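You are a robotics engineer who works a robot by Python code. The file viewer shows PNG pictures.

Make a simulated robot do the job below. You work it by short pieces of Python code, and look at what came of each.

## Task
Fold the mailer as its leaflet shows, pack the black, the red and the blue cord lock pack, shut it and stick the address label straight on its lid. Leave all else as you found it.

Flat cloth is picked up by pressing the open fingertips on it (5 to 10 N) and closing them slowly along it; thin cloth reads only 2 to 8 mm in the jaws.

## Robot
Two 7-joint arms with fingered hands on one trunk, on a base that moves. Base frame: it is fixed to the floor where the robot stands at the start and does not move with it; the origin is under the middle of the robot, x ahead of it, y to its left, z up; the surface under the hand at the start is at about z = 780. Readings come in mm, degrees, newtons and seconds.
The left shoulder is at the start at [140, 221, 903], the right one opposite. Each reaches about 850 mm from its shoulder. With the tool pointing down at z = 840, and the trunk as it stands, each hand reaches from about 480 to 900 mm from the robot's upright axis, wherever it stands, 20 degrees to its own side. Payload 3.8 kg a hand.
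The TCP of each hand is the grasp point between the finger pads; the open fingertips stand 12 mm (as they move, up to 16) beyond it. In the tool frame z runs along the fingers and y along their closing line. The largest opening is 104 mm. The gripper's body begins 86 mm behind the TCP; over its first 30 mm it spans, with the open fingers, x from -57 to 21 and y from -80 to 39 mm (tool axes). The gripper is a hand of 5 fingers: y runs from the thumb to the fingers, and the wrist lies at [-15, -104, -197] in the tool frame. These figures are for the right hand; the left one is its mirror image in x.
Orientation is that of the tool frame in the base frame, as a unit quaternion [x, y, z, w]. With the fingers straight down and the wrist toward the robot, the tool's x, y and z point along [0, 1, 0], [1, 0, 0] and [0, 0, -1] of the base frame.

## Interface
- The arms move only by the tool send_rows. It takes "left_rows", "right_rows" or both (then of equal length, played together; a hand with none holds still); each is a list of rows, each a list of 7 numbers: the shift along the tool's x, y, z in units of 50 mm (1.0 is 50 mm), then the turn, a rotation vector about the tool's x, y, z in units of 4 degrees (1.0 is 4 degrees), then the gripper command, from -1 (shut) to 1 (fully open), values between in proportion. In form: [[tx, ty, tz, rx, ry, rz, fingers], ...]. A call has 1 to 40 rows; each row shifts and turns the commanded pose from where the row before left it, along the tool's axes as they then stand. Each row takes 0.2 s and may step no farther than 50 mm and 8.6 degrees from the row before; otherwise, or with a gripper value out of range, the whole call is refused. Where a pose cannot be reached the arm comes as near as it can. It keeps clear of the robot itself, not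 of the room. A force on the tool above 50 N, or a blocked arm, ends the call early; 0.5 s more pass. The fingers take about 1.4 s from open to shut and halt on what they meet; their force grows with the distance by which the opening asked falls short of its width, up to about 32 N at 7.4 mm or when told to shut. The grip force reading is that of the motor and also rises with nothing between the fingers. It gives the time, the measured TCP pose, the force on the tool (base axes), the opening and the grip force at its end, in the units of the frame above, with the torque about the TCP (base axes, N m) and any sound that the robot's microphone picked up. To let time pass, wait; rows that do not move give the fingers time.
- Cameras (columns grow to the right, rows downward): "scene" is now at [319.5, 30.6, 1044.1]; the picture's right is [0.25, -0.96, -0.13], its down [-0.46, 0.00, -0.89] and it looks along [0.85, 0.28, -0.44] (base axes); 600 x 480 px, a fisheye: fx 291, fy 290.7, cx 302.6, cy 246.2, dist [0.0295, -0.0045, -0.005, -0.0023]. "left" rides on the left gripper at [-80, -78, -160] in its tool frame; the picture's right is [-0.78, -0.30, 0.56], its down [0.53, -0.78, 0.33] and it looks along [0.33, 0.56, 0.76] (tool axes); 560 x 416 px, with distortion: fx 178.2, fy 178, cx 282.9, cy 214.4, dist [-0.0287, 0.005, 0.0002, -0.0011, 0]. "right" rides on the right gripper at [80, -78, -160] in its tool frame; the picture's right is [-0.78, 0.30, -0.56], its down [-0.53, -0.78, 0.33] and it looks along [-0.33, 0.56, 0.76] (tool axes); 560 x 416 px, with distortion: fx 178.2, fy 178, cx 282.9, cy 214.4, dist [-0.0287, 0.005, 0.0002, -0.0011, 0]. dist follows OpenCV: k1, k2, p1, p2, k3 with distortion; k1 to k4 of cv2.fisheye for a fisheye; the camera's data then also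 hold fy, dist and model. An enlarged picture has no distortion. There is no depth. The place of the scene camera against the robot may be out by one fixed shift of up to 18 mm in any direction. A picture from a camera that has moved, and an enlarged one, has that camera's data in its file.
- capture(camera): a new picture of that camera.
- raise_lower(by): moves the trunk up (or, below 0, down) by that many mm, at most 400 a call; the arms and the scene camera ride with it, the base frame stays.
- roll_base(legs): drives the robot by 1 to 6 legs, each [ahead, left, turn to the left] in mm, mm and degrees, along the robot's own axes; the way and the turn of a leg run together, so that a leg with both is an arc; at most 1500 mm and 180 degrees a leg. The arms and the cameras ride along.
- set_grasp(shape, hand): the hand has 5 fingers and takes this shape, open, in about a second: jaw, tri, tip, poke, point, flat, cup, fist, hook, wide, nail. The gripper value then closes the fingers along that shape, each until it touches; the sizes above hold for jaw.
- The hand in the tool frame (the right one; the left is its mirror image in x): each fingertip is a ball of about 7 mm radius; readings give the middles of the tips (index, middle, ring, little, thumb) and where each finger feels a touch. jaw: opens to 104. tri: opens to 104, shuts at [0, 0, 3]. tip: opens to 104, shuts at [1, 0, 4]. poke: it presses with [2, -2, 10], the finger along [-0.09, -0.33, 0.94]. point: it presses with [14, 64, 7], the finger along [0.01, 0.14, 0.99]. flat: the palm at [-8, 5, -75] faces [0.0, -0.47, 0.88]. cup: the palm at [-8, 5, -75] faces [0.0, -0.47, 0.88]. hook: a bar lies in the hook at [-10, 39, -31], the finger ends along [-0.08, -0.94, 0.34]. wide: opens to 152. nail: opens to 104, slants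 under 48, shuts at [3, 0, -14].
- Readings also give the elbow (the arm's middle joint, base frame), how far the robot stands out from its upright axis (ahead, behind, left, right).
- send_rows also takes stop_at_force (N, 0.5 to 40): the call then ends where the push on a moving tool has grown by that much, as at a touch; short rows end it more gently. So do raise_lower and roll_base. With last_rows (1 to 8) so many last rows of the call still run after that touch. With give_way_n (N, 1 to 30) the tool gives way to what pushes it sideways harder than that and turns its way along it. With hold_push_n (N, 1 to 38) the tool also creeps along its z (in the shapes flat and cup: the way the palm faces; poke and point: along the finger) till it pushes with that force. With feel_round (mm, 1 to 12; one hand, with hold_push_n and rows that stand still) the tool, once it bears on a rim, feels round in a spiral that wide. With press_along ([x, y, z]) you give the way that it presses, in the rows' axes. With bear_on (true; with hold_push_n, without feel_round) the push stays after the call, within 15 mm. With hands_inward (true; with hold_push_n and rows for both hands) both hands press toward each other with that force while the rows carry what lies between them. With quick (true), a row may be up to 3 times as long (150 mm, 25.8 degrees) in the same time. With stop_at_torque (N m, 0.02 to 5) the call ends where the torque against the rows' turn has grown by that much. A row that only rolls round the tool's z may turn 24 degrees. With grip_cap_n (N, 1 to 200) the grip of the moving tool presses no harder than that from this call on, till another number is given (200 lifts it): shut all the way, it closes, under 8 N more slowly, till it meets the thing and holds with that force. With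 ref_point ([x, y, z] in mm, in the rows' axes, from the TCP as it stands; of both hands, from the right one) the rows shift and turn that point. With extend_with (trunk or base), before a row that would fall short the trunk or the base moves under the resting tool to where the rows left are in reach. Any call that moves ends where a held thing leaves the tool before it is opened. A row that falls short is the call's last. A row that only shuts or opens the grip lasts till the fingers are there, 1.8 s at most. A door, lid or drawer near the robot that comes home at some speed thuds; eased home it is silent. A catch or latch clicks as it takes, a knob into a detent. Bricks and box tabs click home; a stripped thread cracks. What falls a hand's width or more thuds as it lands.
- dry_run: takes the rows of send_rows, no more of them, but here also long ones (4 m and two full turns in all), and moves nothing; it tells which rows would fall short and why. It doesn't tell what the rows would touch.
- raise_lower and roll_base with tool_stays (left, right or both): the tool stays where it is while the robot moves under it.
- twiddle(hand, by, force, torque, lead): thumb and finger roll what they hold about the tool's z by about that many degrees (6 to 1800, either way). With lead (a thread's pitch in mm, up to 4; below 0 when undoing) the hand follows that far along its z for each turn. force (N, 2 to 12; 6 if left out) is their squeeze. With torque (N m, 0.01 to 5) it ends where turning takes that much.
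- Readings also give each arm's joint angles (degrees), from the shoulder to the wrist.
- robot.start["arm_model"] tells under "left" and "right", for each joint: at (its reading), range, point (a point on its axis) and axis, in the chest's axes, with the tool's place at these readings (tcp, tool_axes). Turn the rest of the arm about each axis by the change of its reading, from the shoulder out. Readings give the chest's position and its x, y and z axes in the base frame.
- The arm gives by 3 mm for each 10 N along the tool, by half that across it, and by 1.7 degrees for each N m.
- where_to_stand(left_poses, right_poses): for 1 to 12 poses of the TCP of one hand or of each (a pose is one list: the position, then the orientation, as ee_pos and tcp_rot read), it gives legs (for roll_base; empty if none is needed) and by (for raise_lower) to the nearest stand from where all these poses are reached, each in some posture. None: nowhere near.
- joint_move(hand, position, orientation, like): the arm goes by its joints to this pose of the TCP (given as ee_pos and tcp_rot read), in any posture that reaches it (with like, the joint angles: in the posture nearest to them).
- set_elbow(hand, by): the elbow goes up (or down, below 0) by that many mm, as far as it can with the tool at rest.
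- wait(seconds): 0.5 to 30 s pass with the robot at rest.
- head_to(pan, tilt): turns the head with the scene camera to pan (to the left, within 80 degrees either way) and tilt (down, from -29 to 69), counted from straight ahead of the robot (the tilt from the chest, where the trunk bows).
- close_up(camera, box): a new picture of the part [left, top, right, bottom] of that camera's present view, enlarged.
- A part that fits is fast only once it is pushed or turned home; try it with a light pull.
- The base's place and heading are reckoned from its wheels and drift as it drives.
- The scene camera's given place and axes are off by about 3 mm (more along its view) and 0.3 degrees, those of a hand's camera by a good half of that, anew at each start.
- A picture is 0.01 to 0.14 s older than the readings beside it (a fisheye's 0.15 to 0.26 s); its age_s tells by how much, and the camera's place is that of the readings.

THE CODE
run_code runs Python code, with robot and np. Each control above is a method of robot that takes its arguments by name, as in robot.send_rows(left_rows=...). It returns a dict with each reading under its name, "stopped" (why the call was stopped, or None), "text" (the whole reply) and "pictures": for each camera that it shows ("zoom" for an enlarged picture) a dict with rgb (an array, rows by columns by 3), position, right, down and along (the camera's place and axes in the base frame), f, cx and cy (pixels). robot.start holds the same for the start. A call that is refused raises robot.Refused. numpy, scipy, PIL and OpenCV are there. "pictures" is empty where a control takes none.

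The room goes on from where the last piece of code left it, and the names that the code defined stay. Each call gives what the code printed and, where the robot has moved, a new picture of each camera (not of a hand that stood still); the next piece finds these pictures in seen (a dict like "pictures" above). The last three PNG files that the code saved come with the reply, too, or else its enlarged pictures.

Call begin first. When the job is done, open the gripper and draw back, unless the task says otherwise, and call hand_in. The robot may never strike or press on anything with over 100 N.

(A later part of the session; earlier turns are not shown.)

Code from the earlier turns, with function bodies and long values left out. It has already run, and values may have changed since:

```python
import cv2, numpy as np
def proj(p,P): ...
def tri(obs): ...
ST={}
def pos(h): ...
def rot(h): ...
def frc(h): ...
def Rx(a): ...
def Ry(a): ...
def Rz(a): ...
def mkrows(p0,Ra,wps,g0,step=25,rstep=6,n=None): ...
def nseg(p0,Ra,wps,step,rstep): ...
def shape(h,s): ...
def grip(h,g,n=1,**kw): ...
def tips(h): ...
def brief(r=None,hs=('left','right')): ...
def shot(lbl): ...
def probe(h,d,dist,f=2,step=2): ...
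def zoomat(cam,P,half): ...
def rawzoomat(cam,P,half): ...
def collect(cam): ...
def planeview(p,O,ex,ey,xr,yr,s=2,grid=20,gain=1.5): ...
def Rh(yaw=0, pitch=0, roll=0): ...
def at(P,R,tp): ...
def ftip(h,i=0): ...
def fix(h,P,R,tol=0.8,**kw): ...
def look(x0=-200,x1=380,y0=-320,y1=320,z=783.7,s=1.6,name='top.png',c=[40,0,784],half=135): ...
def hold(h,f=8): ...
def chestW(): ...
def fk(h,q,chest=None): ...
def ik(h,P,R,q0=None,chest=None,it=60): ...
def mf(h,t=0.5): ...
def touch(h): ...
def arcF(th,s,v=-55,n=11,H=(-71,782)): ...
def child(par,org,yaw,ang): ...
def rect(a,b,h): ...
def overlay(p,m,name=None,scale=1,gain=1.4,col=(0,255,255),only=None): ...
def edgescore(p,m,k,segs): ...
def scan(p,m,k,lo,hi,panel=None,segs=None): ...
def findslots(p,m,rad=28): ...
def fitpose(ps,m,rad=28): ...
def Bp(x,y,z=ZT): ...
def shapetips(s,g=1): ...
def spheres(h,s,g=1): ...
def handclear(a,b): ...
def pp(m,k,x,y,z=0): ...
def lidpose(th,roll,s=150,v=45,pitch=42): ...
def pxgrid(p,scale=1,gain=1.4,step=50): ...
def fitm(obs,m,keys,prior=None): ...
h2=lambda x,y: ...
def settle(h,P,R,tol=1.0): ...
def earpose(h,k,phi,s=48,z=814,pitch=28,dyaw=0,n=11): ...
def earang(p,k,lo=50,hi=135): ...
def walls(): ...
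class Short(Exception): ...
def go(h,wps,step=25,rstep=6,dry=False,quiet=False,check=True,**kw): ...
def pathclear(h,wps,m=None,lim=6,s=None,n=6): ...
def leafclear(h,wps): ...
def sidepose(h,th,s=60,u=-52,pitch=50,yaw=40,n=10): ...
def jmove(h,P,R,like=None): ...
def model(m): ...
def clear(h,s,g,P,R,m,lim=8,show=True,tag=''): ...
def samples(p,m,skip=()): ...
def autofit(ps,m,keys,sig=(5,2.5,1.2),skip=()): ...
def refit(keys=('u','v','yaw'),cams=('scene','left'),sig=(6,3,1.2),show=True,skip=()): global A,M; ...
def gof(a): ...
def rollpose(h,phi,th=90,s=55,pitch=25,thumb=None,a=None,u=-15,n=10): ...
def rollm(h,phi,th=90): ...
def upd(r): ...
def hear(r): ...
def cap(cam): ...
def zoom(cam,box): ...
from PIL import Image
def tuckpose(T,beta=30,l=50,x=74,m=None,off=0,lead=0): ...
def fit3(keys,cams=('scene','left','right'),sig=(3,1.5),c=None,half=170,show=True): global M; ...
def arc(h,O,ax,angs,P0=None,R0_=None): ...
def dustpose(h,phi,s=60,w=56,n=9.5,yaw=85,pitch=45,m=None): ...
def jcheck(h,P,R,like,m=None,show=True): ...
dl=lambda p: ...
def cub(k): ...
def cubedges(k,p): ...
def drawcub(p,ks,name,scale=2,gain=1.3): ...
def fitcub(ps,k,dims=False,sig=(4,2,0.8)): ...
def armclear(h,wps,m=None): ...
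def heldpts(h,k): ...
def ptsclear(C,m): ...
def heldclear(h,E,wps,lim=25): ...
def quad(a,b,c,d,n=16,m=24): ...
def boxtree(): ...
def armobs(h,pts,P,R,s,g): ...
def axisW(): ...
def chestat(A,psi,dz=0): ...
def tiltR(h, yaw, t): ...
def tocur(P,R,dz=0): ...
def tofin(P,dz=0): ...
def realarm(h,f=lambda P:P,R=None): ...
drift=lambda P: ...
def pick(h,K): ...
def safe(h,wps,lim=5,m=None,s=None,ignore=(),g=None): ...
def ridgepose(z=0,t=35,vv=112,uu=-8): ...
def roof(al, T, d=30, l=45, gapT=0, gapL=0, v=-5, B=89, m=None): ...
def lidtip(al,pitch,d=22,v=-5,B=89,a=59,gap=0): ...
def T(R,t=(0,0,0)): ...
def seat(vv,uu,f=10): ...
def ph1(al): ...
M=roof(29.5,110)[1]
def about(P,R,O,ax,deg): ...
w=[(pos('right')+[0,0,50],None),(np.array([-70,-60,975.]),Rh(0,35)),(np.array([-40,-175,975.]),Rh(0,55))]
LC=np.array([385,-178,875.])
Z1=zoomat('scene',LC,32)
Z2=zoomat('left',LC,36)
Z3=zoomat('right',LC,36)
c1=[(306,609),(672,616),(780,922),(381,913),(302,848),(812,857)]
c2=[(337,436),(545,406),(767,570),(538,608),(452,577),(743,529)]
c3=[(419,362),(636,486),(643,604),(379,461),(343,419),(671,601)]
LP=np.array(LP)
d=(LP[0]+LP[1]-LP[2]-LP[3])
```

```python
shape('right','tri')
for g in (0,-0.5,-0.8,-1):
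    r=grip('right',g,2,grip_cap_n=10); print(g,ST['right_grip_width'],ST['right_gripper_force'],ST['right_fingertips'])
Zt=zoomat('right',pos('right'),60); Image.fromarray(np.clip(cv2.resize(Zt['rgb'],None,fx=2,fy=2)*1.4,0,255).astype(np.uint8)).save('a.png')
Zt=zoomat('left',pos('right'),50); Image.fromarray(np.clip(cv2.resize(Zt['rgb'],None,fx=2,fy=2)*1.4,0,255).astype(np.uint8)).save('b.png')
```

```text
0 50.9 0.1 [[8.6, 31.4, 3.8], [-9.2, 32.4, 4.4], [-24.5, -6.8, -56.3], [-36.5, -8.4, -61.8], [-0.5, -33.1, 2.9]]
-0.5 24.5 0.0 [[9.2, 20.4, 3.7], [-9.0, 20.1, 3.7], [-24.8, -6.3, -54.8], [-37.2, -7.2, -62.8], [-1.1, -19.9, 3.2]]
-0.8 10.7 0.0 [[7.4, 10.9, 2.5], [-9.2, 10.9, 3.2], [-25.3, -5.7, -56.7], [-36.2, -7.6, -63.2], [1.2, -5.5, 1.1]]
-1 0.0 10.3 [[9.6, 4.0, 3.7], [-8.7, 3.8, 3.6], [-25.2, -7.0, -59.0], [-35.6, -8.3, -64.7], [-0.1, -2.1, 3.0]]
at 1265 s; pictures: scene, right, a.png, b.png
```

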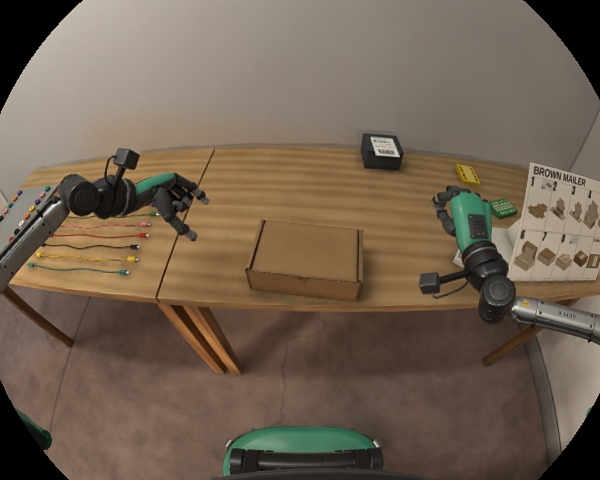

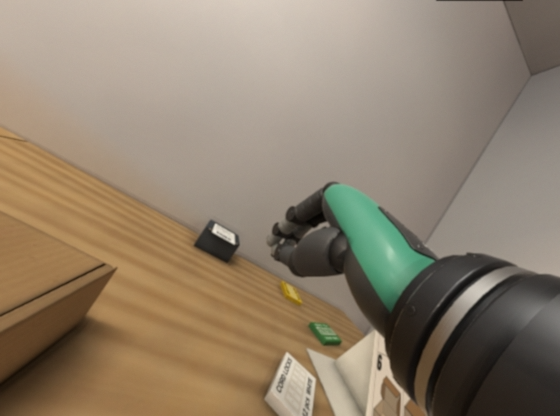

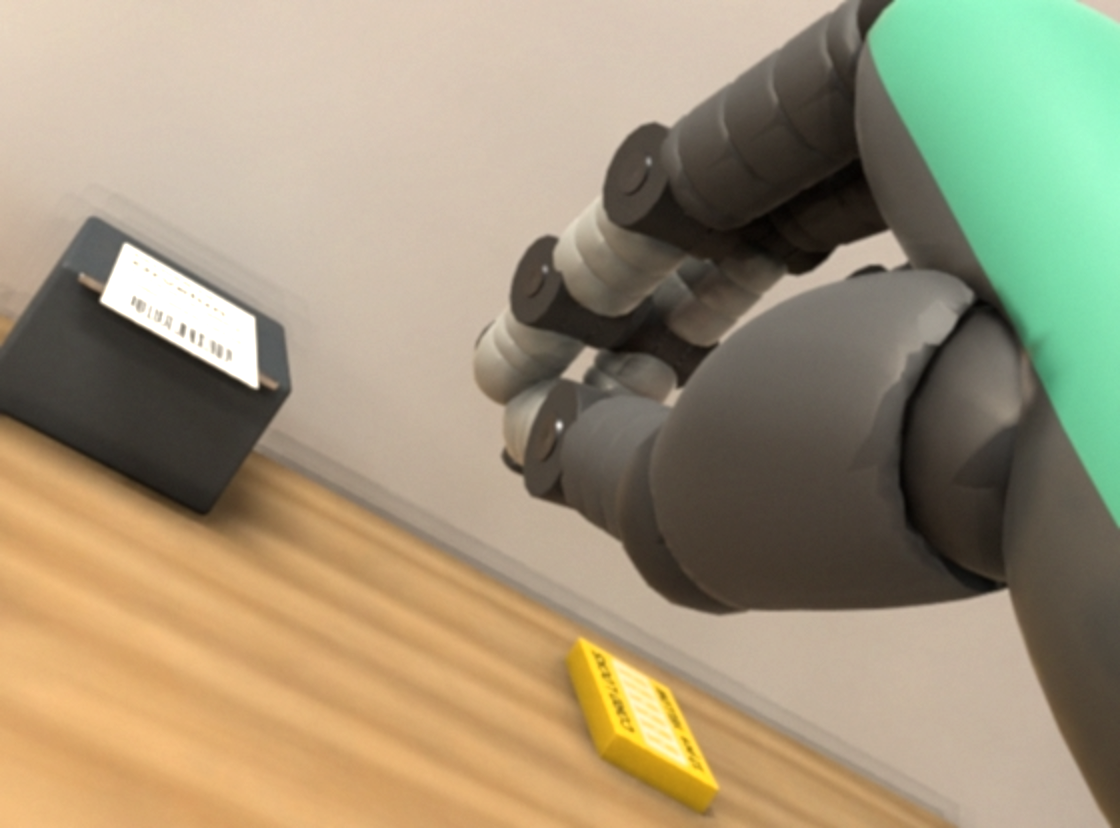

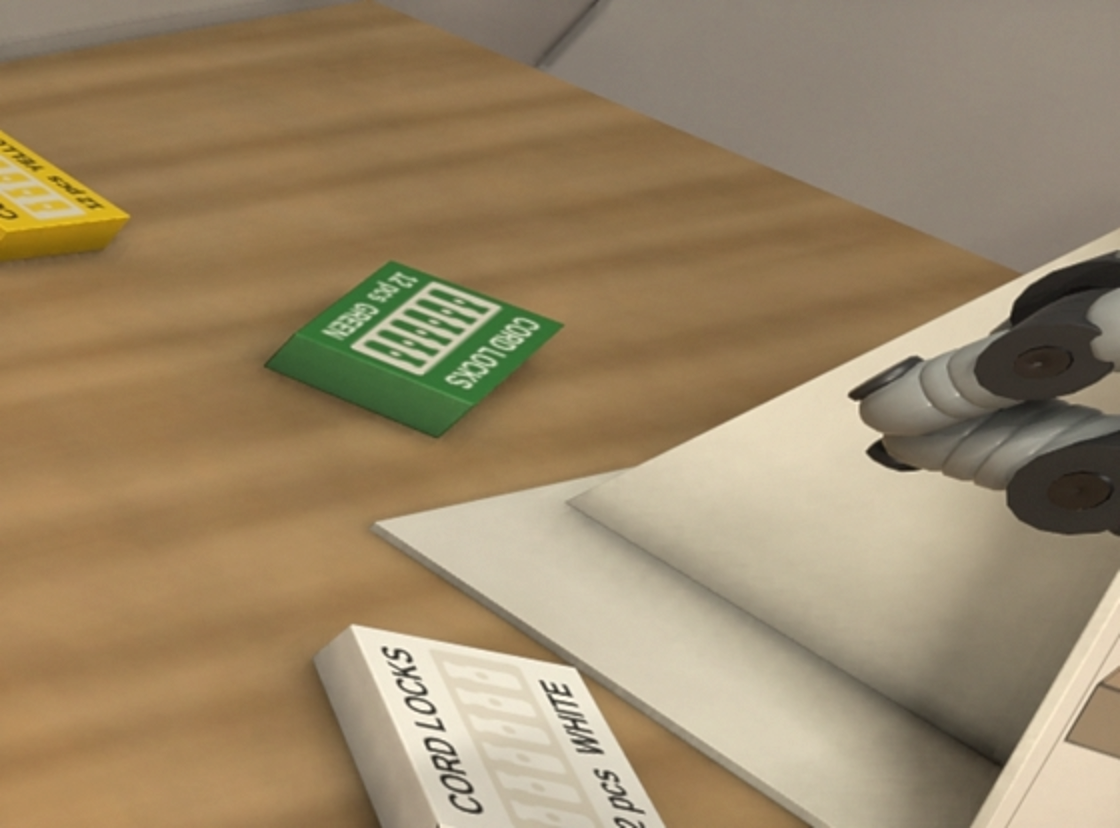

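```python
grip('right',-0.4,2)
r=upd(robot.raise_lower(by=-70,tool_stays='both')); brief(r)
r=upd(robot.roll_base(legs=[[140,0,0]])); brief(r); print(axisW())
realarm('right'); realarm('left')
Rg=Rh(-1,61)
w=[(np.array([200,-176,930.]),Rg),(np.array([260,-176,875.]),Rg),(np.array([330,-176,858.]),Rg)]
go('right',w,dry=True)
```

```text
left pos [-59.26 273.67 959.5 ] F [0.35 1.04 0.2 ] w 78.6 gf 0.1 tip
right pos [ -41.18 -178.56  975.8 ] F [-0.6  -0.54  0.2 ] w 31.6 gf 0.0 tri
left pos [ 81.65 272.43 958.5 ] F [-0.7  -0.82  0.  ] w 78.6 gf 0.0 tip
right pos [  98.15 -179.17  975.6 ] F [-0.28 -0.22  0.3 ] w 31.6 gf 0.0 tri
(array([-430.45,   68.02]), 0.40000000000000213)
   [  98. -179.  976.] elbow [-324. -438. 1094.] {'leaf': 211, 'box': 134, 'disp': 254, 'wall': 344, 'z': 185} [58.2, 84.4, -74.1, 137.7, -33.1, -57.8, 107.7]
   [ 82. 272. 958.] elbow [-303.  567. 1057.] {'leaf': 708, 'box': 131, 'disp': 444, 'wall': 326, 'z': 212} [43.7, 73.0, -30.8, 117.9, 82.1, -51.0, 46.4]
every row is in reach
at 1270 s; pictures: scene, right, left
```

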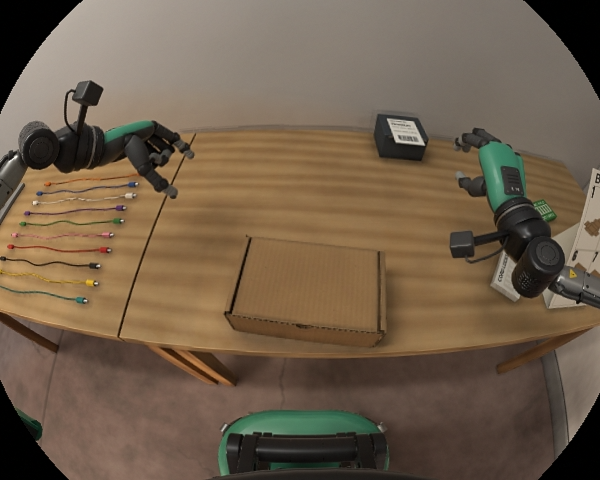

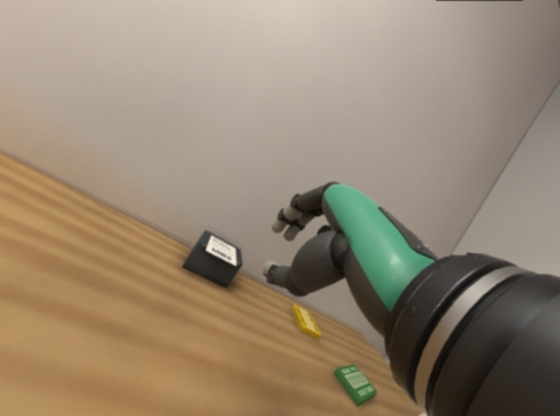

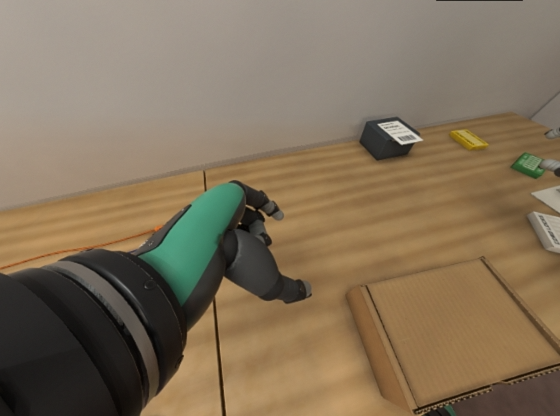

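```python
go('right',w[:1],quiet=True); realarm('right')
go('right',[(np.array([268,-176,880.]),Rg)],step=15); realarm('right')
go('left',[(np.array([230,150,940.]),None)],quiet=True); realarm('left')
Z1=zoomat('scene',LC,45); Z2=zoomat('left',LC,45); Z3=zoomat('right',LC-[25,0,20],70)
for z,n in zip((Z1,Z2,Z3),'abc'):
    im=cv2.resize(z['rgb'],None,fx=2,fy=2,interpolation=cv2.INTER_CUBIC)
    for X in LP: cv2.drawMarker(im,tuple(np.round((proj(z,X)+0.5)*2-0.5).astype(int).tolist()),(0,255,255),0,9,1)
    Image.fromarray(im).save(n+'.png'); print(z['position'])
```

```text
[ 201. -176.  930.] elbow [-255. -401. 1027.] {'leaf': 167, 'box': 67, 'disp': 145, 'wall': 243, 'z': 114} [56.3, 64.4, -73.0, 111.3, -46.8, -53.3, 114.4]
right pos [ 268.72 -175.84  880.6 ] F [-0.6   0.09  0.2 ] w 31.6 gf 0.2 tri
   right joints allow a turn about the tool's z of : [210.0, -100.0]
   err [0.72 0.16 0.6 ] 0.5 deg
   [ 269. -176.  881.] elbow [-213. -360.  996.] {'leaf': 143, 'box': 69, 'disp': 63, 'wall': 175, 'z': 64} [58.3, 51.4, -74.7, 89.1, -55.6, -46.5, 123.9]
   [228. 148. 939.] elbow [-150.  431. 1001.] {'leaf': 606, 'box': 166, 'disp': 270, 'wall': 179, 'z': 156} [66.4, 32.4, -45.3, 83.2, 61.9, -59.6, 44.6]
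[-255.67   75.48 1236.7 ]
[ 151.85  178.05 1117.  ]
[ 92.56 -93.95 888.8 ]
at 1276 s; pictures: scene, right, left, a.png, b.png, c.png
```

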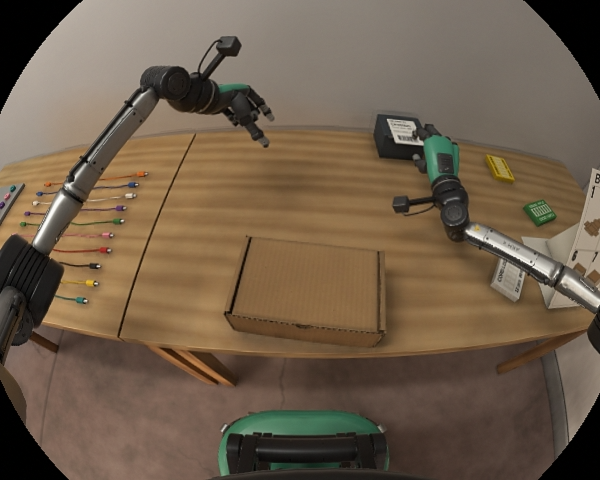

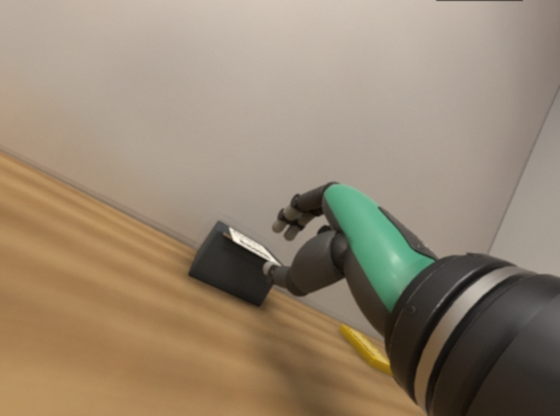

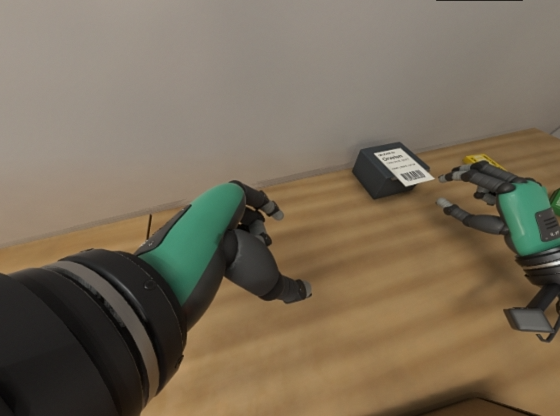

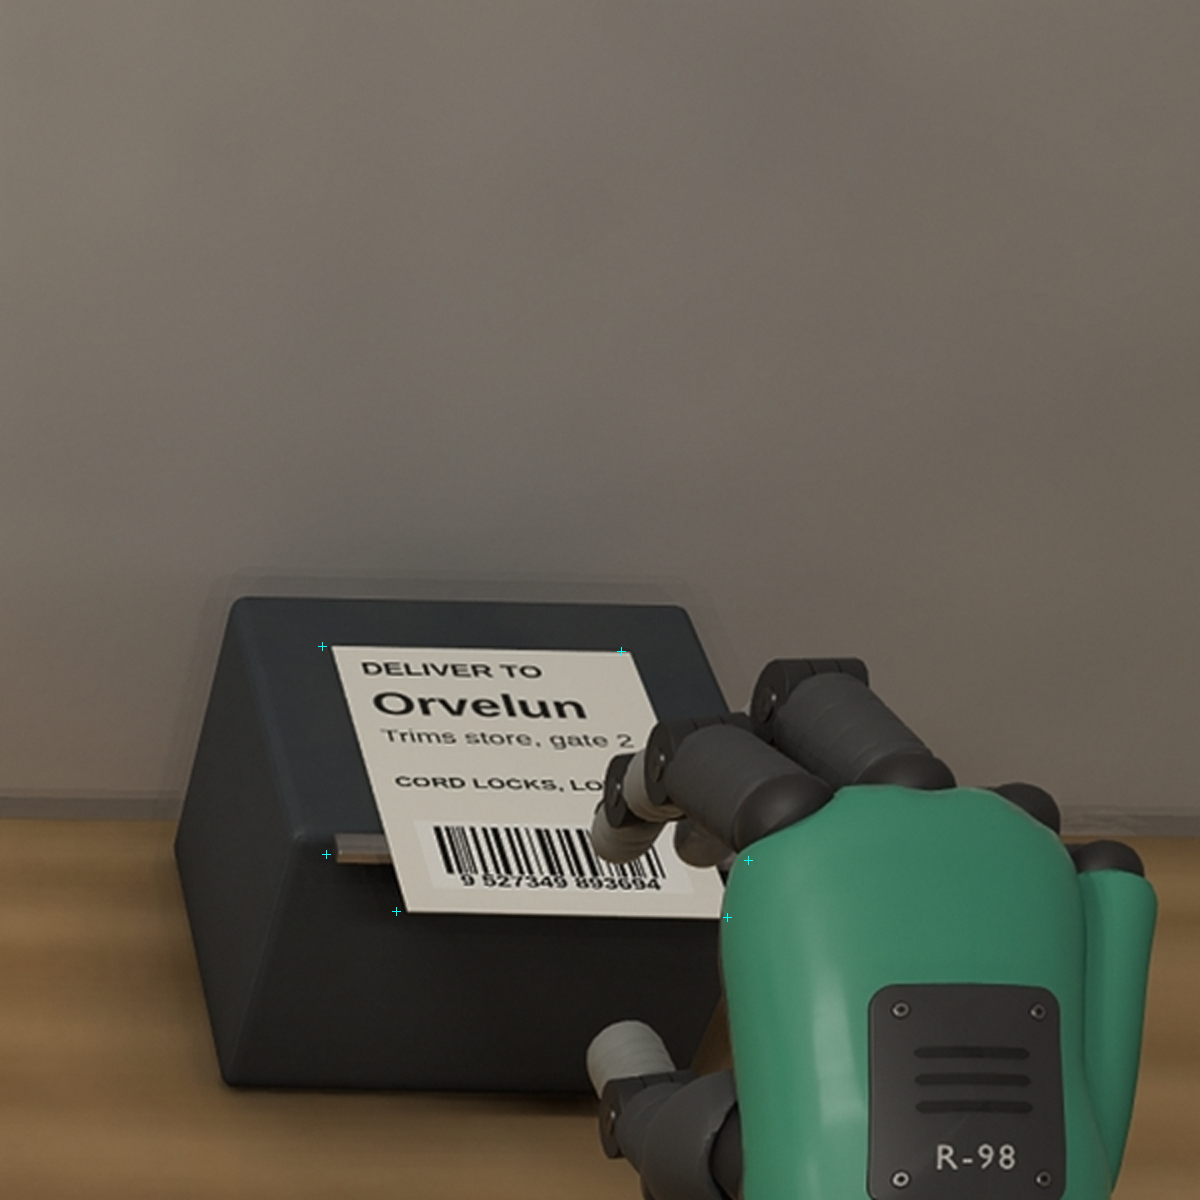

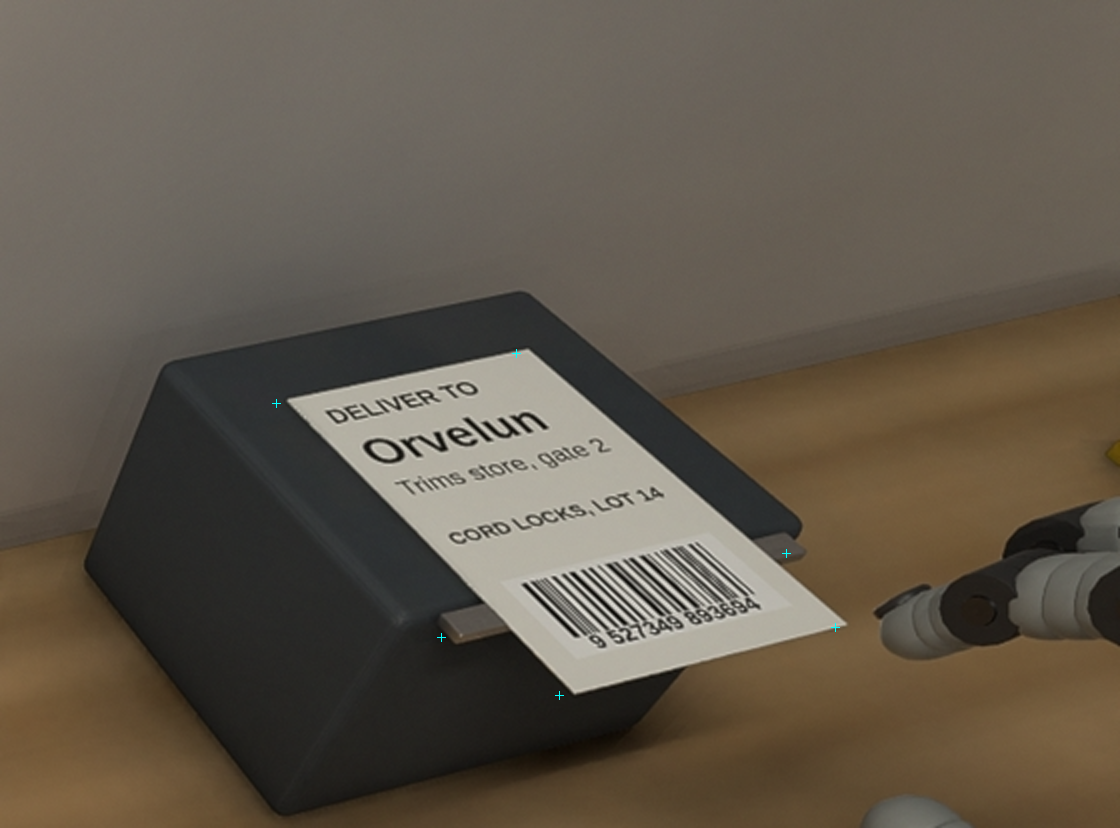

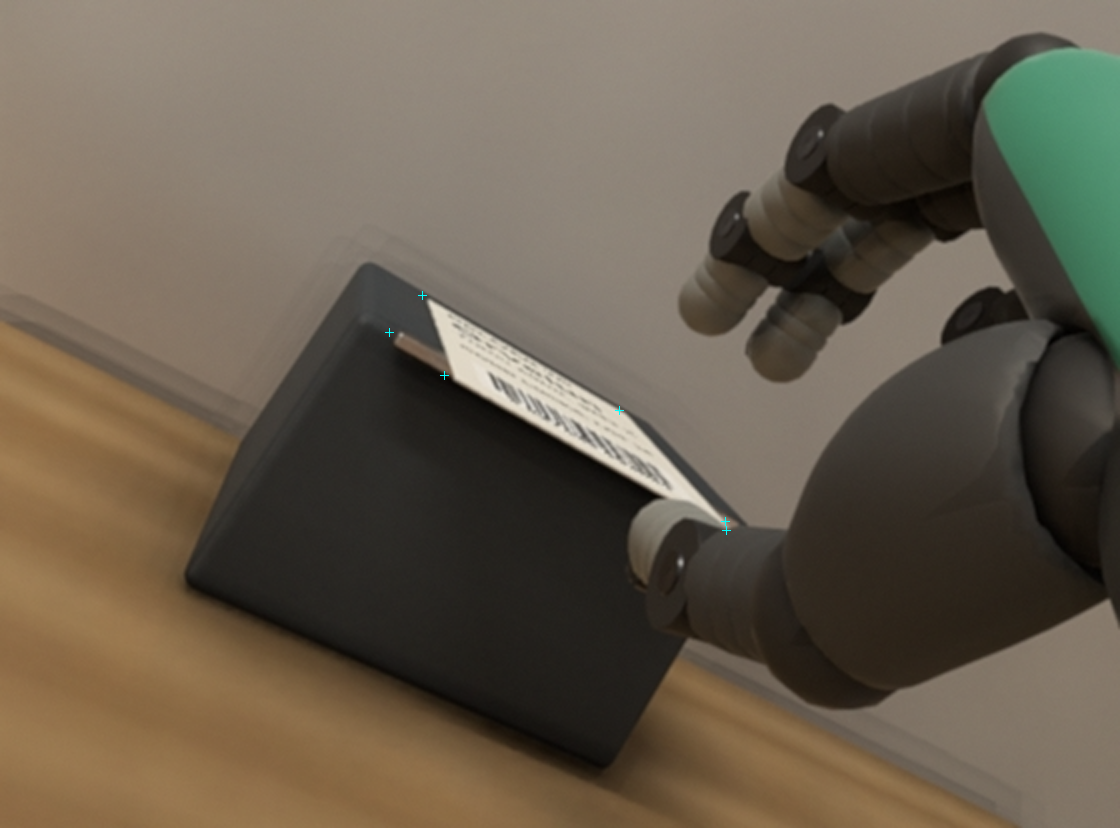

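```python
obs=[[(Z1,(331,646)),(Z2,(287,400)),(Z3,(428,300))],[(Z1,(629,652)),(Z2,(528,349)),(Z3,(624,411))],[(Z2,(847,625)),(Z3,(733,533))],[(Z1,(408,911)),(Z2,(574,694)),(Z3,(454,380))],[(Z1,(337,857)),(Z2,(456,637)),(Z3,(396,337))]]
LP2=[]
for o in obs:
    X,e=tri([(z,h2(*uv)) for z,uv in o]); LP2.append(X); print(X.round(1),e)
LP2=np.array(LP2); d=(LP2[0]+LP2[1]-LP2[2]-LP2[3]); print('yaw',np.degrees(np.arctan2(d[1],d[0])), (LP2[2]+LP2[3])/2)
Zw=zoomat('left',pos('right')+rot('right')@[-15,-104,-197],70); Image.fromarray(np.clip(cv2.resize(Zw['rgb'],None,fx=2,fy=2)*1.4,0,255).astype(np.uint8)).save('a.png')
```

```text
[ 432.1 -142.5  855.7] [0.4, 0.6, 0.5]
[ 429.3 -217.5  856.6] [0.4, 0.7, 0.3]
[ 316.  -215.7  855.8] [0.4, 0.4]
[ 318.3 -140.3  855.1] [0.4, 0.3, 0.5]
[ 343.3 -128.7  853.4] [0.1, 0.5, 0.5]
yaw -0.9868899718332096 [ 317.16 -178.02  855.44]
at 1276 s; pictures: a.png
```

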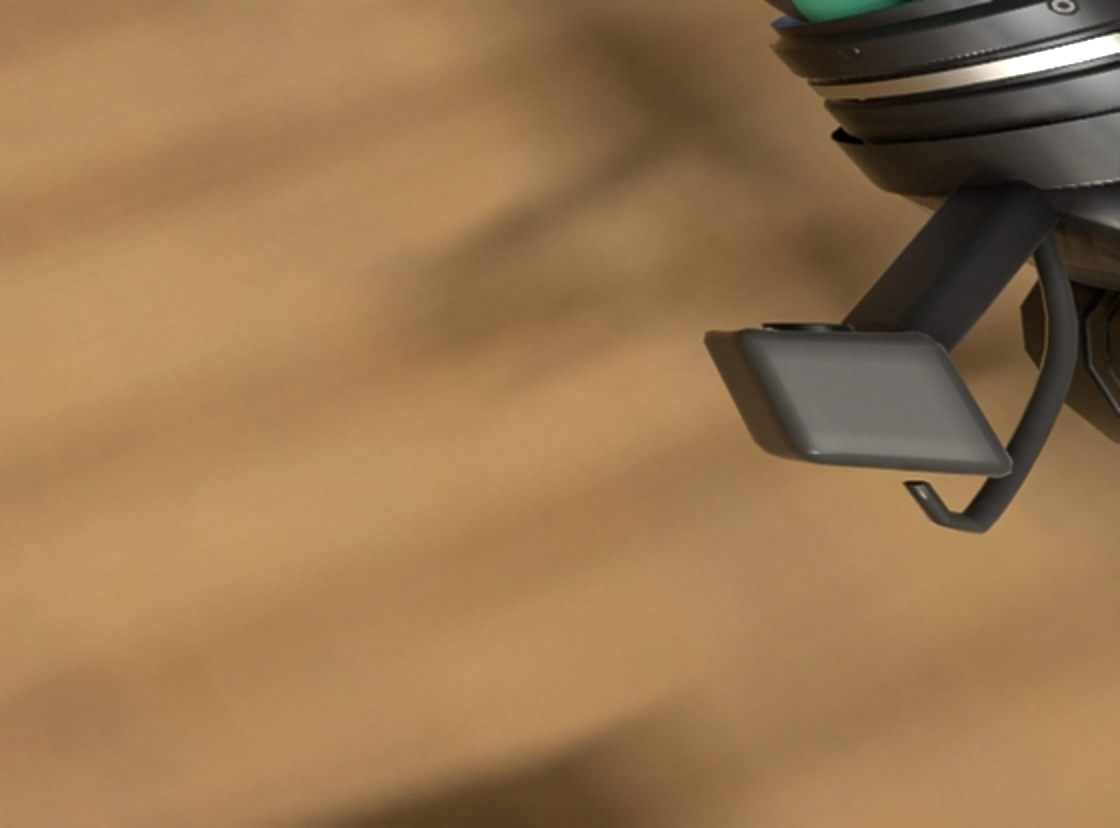

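```python
Rg=Rh(-1,63); PIN=np.array([331.3,-178.3,856.8]); Pg=PIN-Rg[:,2]*3.3
go('right',[(Pg-[35,0,0],Rg,-0.55)],step=8,stop_at_force=4); realarm('right')
go('right',[(Pg,Rg)],step=4,stop_at_force=2.5); 
if np.linalg.norm(pos('right')-Pg)>1.2: go('right',[(Pg,Rg)],step=4,stop_at_force=2.5)
realarm('right'); print(tips('right').round(1))
def lab3(c,hs=(45,50,70),gain=1.2):
    Z=[zoomat(k,c,h) for k,h in zip(('scene','left','right'),hs)]
    for z,n in zip(Z,'abc'): Image.fromarray(np.clip(cv2.resize(z['rgb'],None,fx=2,fy=2,interpolation=cv2.INTER_CUBIC)*gain,0,255).astype(np.uint8)).save(n+'.png')
    return Z
Z=lab3(PIN+[15,0,0])
```

```text
right pos [ 293.35 -178.45  857.1 ] F [-0.76  0.25 -1.  ] w 22.5 gf 0.1 tri
   right joints allow a turn about the tool's z of : [220.0, -110.0]
   err [-0.01 -0.2  -1.2 ] 0.4 deg
   [ 293. -178.  857.] elbow [-198. -338.  981.] {'leaf': 142, 'box': 87, 'disp': 39, 'wall': 153, 'z': 35} [58.1, 45.5, -74.9, 78.3, -63.4, -45.7, 131.6]
right pos [ 328.33 -178.17  858.7 ] F [ 0.   -0.32 -0.7 ] w 24.0 gf 0.1 tri
   right joints allow a turn about the tool's z of : [290.0, -110.0]
   err [-0.03  0.08  0.4 ] 0.3 deg
   [ 328. -178.  859.] elbow [-173. -313.  982.] {'leaf': 146, 'box': 120, 'disp': 5, 'wall': 118, 'z': 37} [61.7, 39.1, -75.7, 67.3, -66.1, -42.9, 135.9]
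[[ 340.5 -170.2  873.6]
 [ 339.1 -187.7  874.3]
 [ 275.3 -201.9  876.5]
 [ 269.7 -214.3  879.2]
 [ 322.3 -177.9  840.3]]
at 1280 s; pictures: scene, right, a.png, b.png, c.png
```

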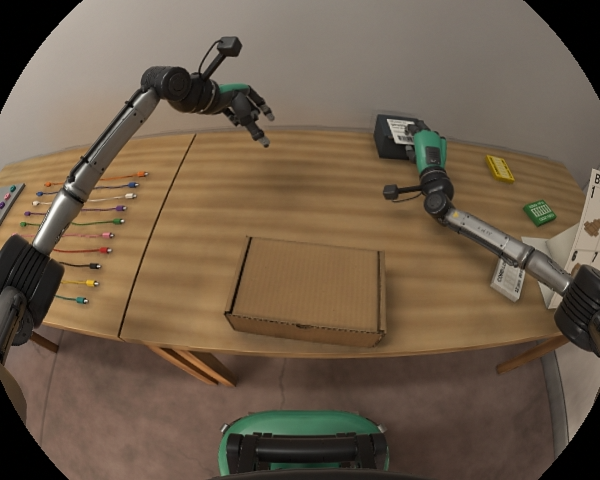

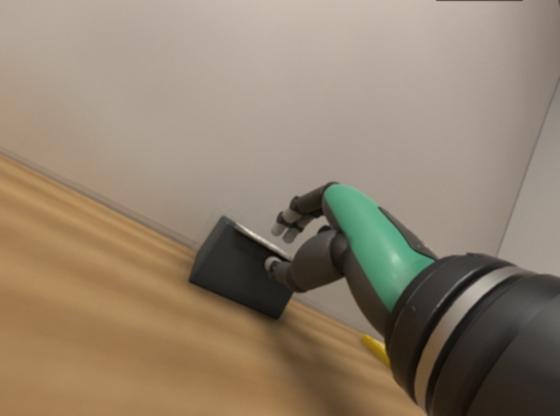

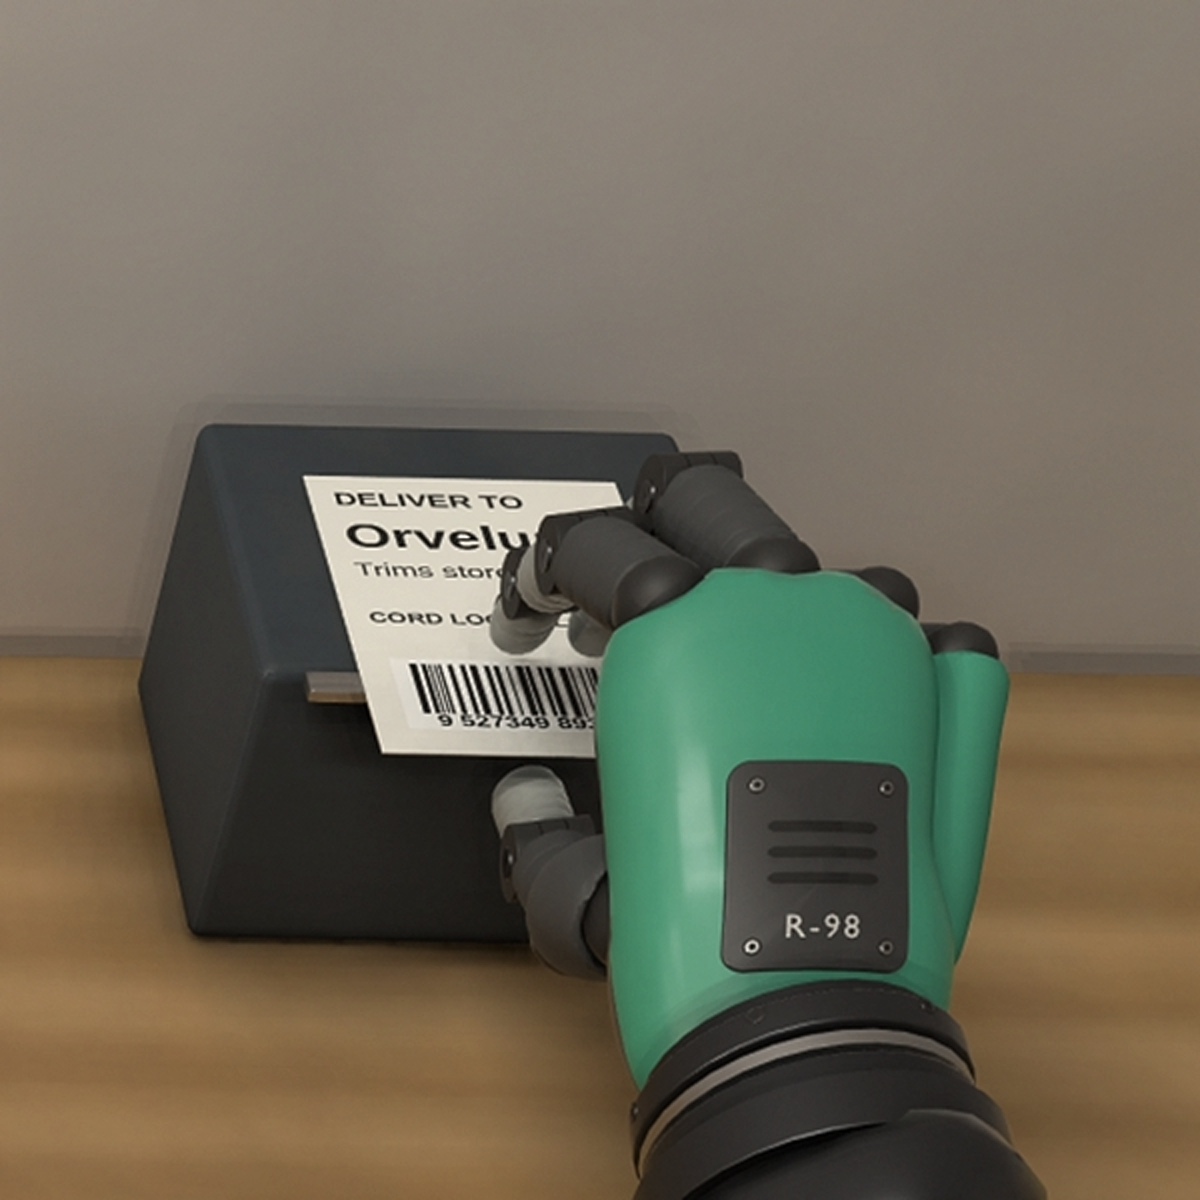

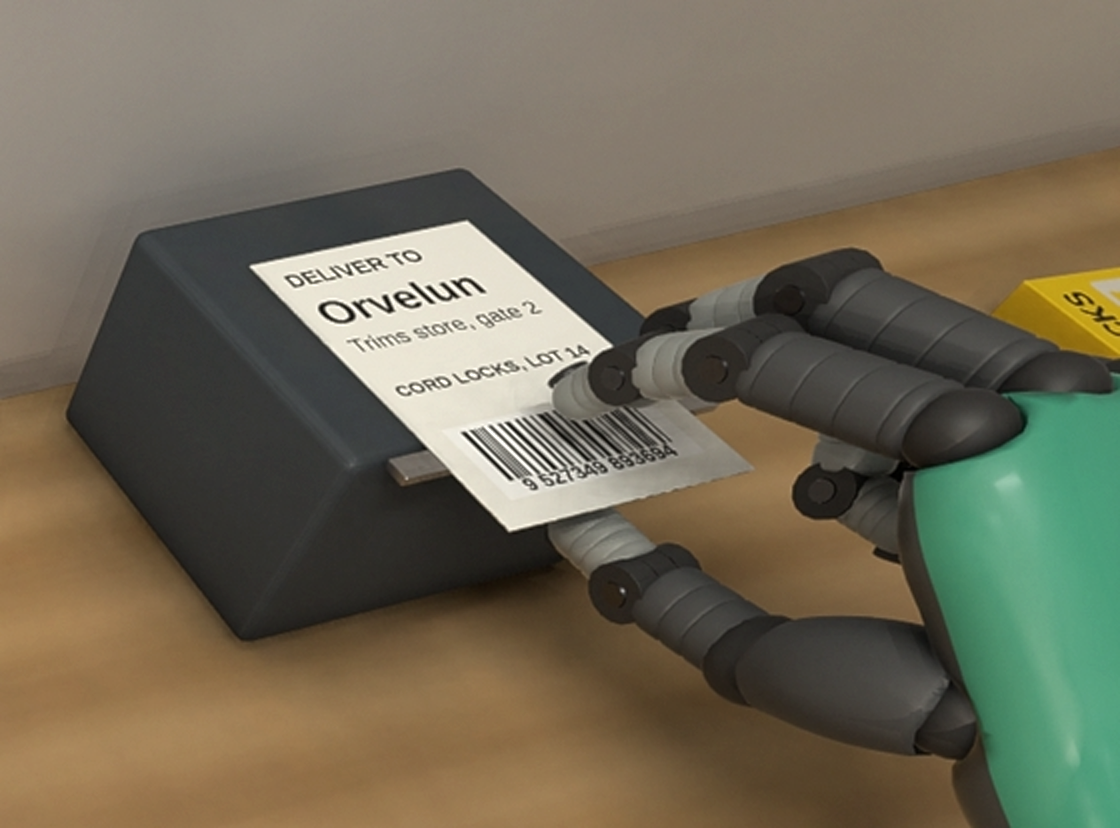

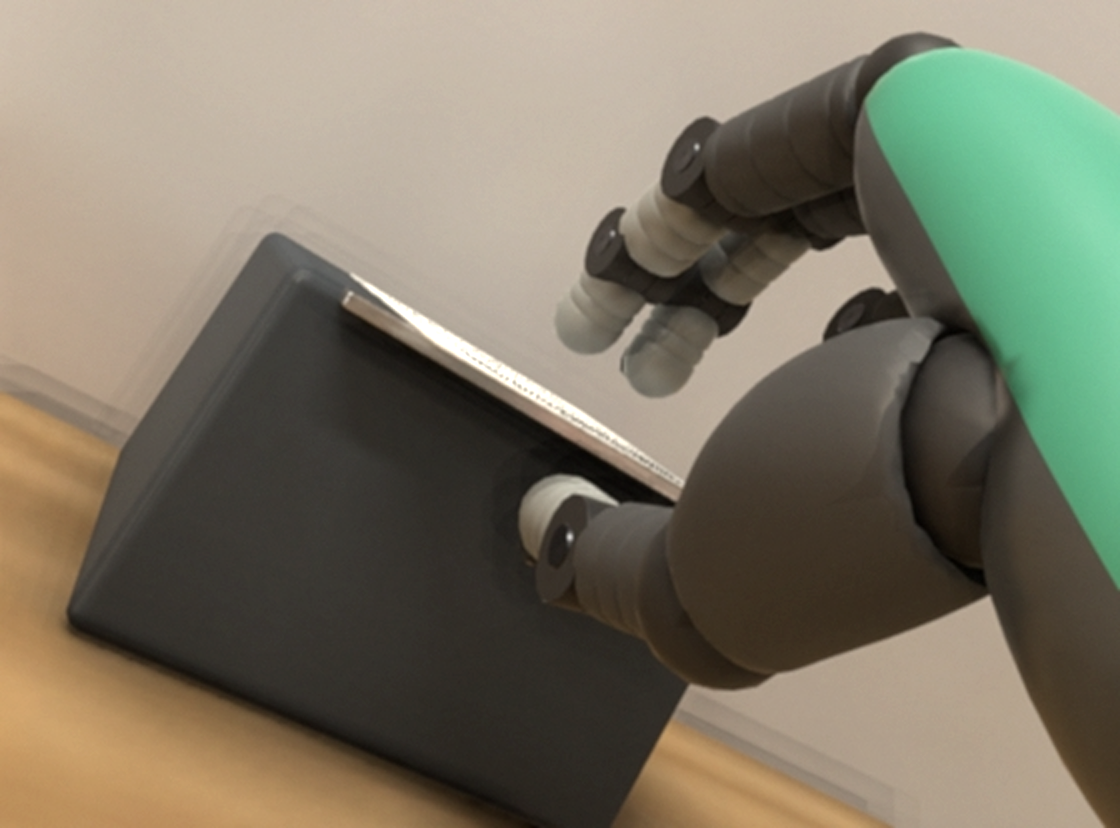

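```python
r=grip('right',-1,2,grip_cap_n=7); brief(r,('right',))
r=upd(robot.wait(seconds=0.6)); brief(r,('right',)); print(ST['right_fingertips']); print(tips('right').round(1))
Z=lab3(PIN+[15,0,0])
```

```text
right pos [ 328.11 -179.15  859.9 ] F [ 0.89 -0.51  1.2 ] w 0.6 gf 7.3 tri
   left_mean force : [-0.09, -0.22, -0.19]
   right_mean force : [-0.15, -0.03, 0.3]
   right_touch : [[9.3, 2.2, 6.0], [-8.2, 3.0, 8.1], None, None, [-0.4, -4.0, -5.2]]
   right joints allow a turn about the tool's z of : [290.0, -110.0]
right pos [ 328.2  -179.18  859.8 ] F [-0.03 -0.09  1.5 ] w 0.7 gf 7.2 tri
   left_mean force : [-0.02, 0.02, 0.12]
   right_mean force : [0.49, -0.31, 1.07]
   right_touch : [[8.8, 1.9, 5.9], [-7.3, 3.1, 8.6], None, None, [0.0, -4.2, -6.4]]
[[9.9, 5.9, 3.3], [-9.1, 7.6, 4.0], [-24.2, -7.5, -63.8], [-36.1, -6.7, -67.6], [-0.4, -7.7, 2.9]]
[[ 334.  -169.4  863.6]
 [ 335.  -188.4  864.8]
 [ 267.3 -201.9  881.7]
 [ 263.9 -213.8  884.1]
 [ 327.3 -179.6  851.6]]
at 1282 s; pictures: scene, right, a.png, b.png, c.png
```

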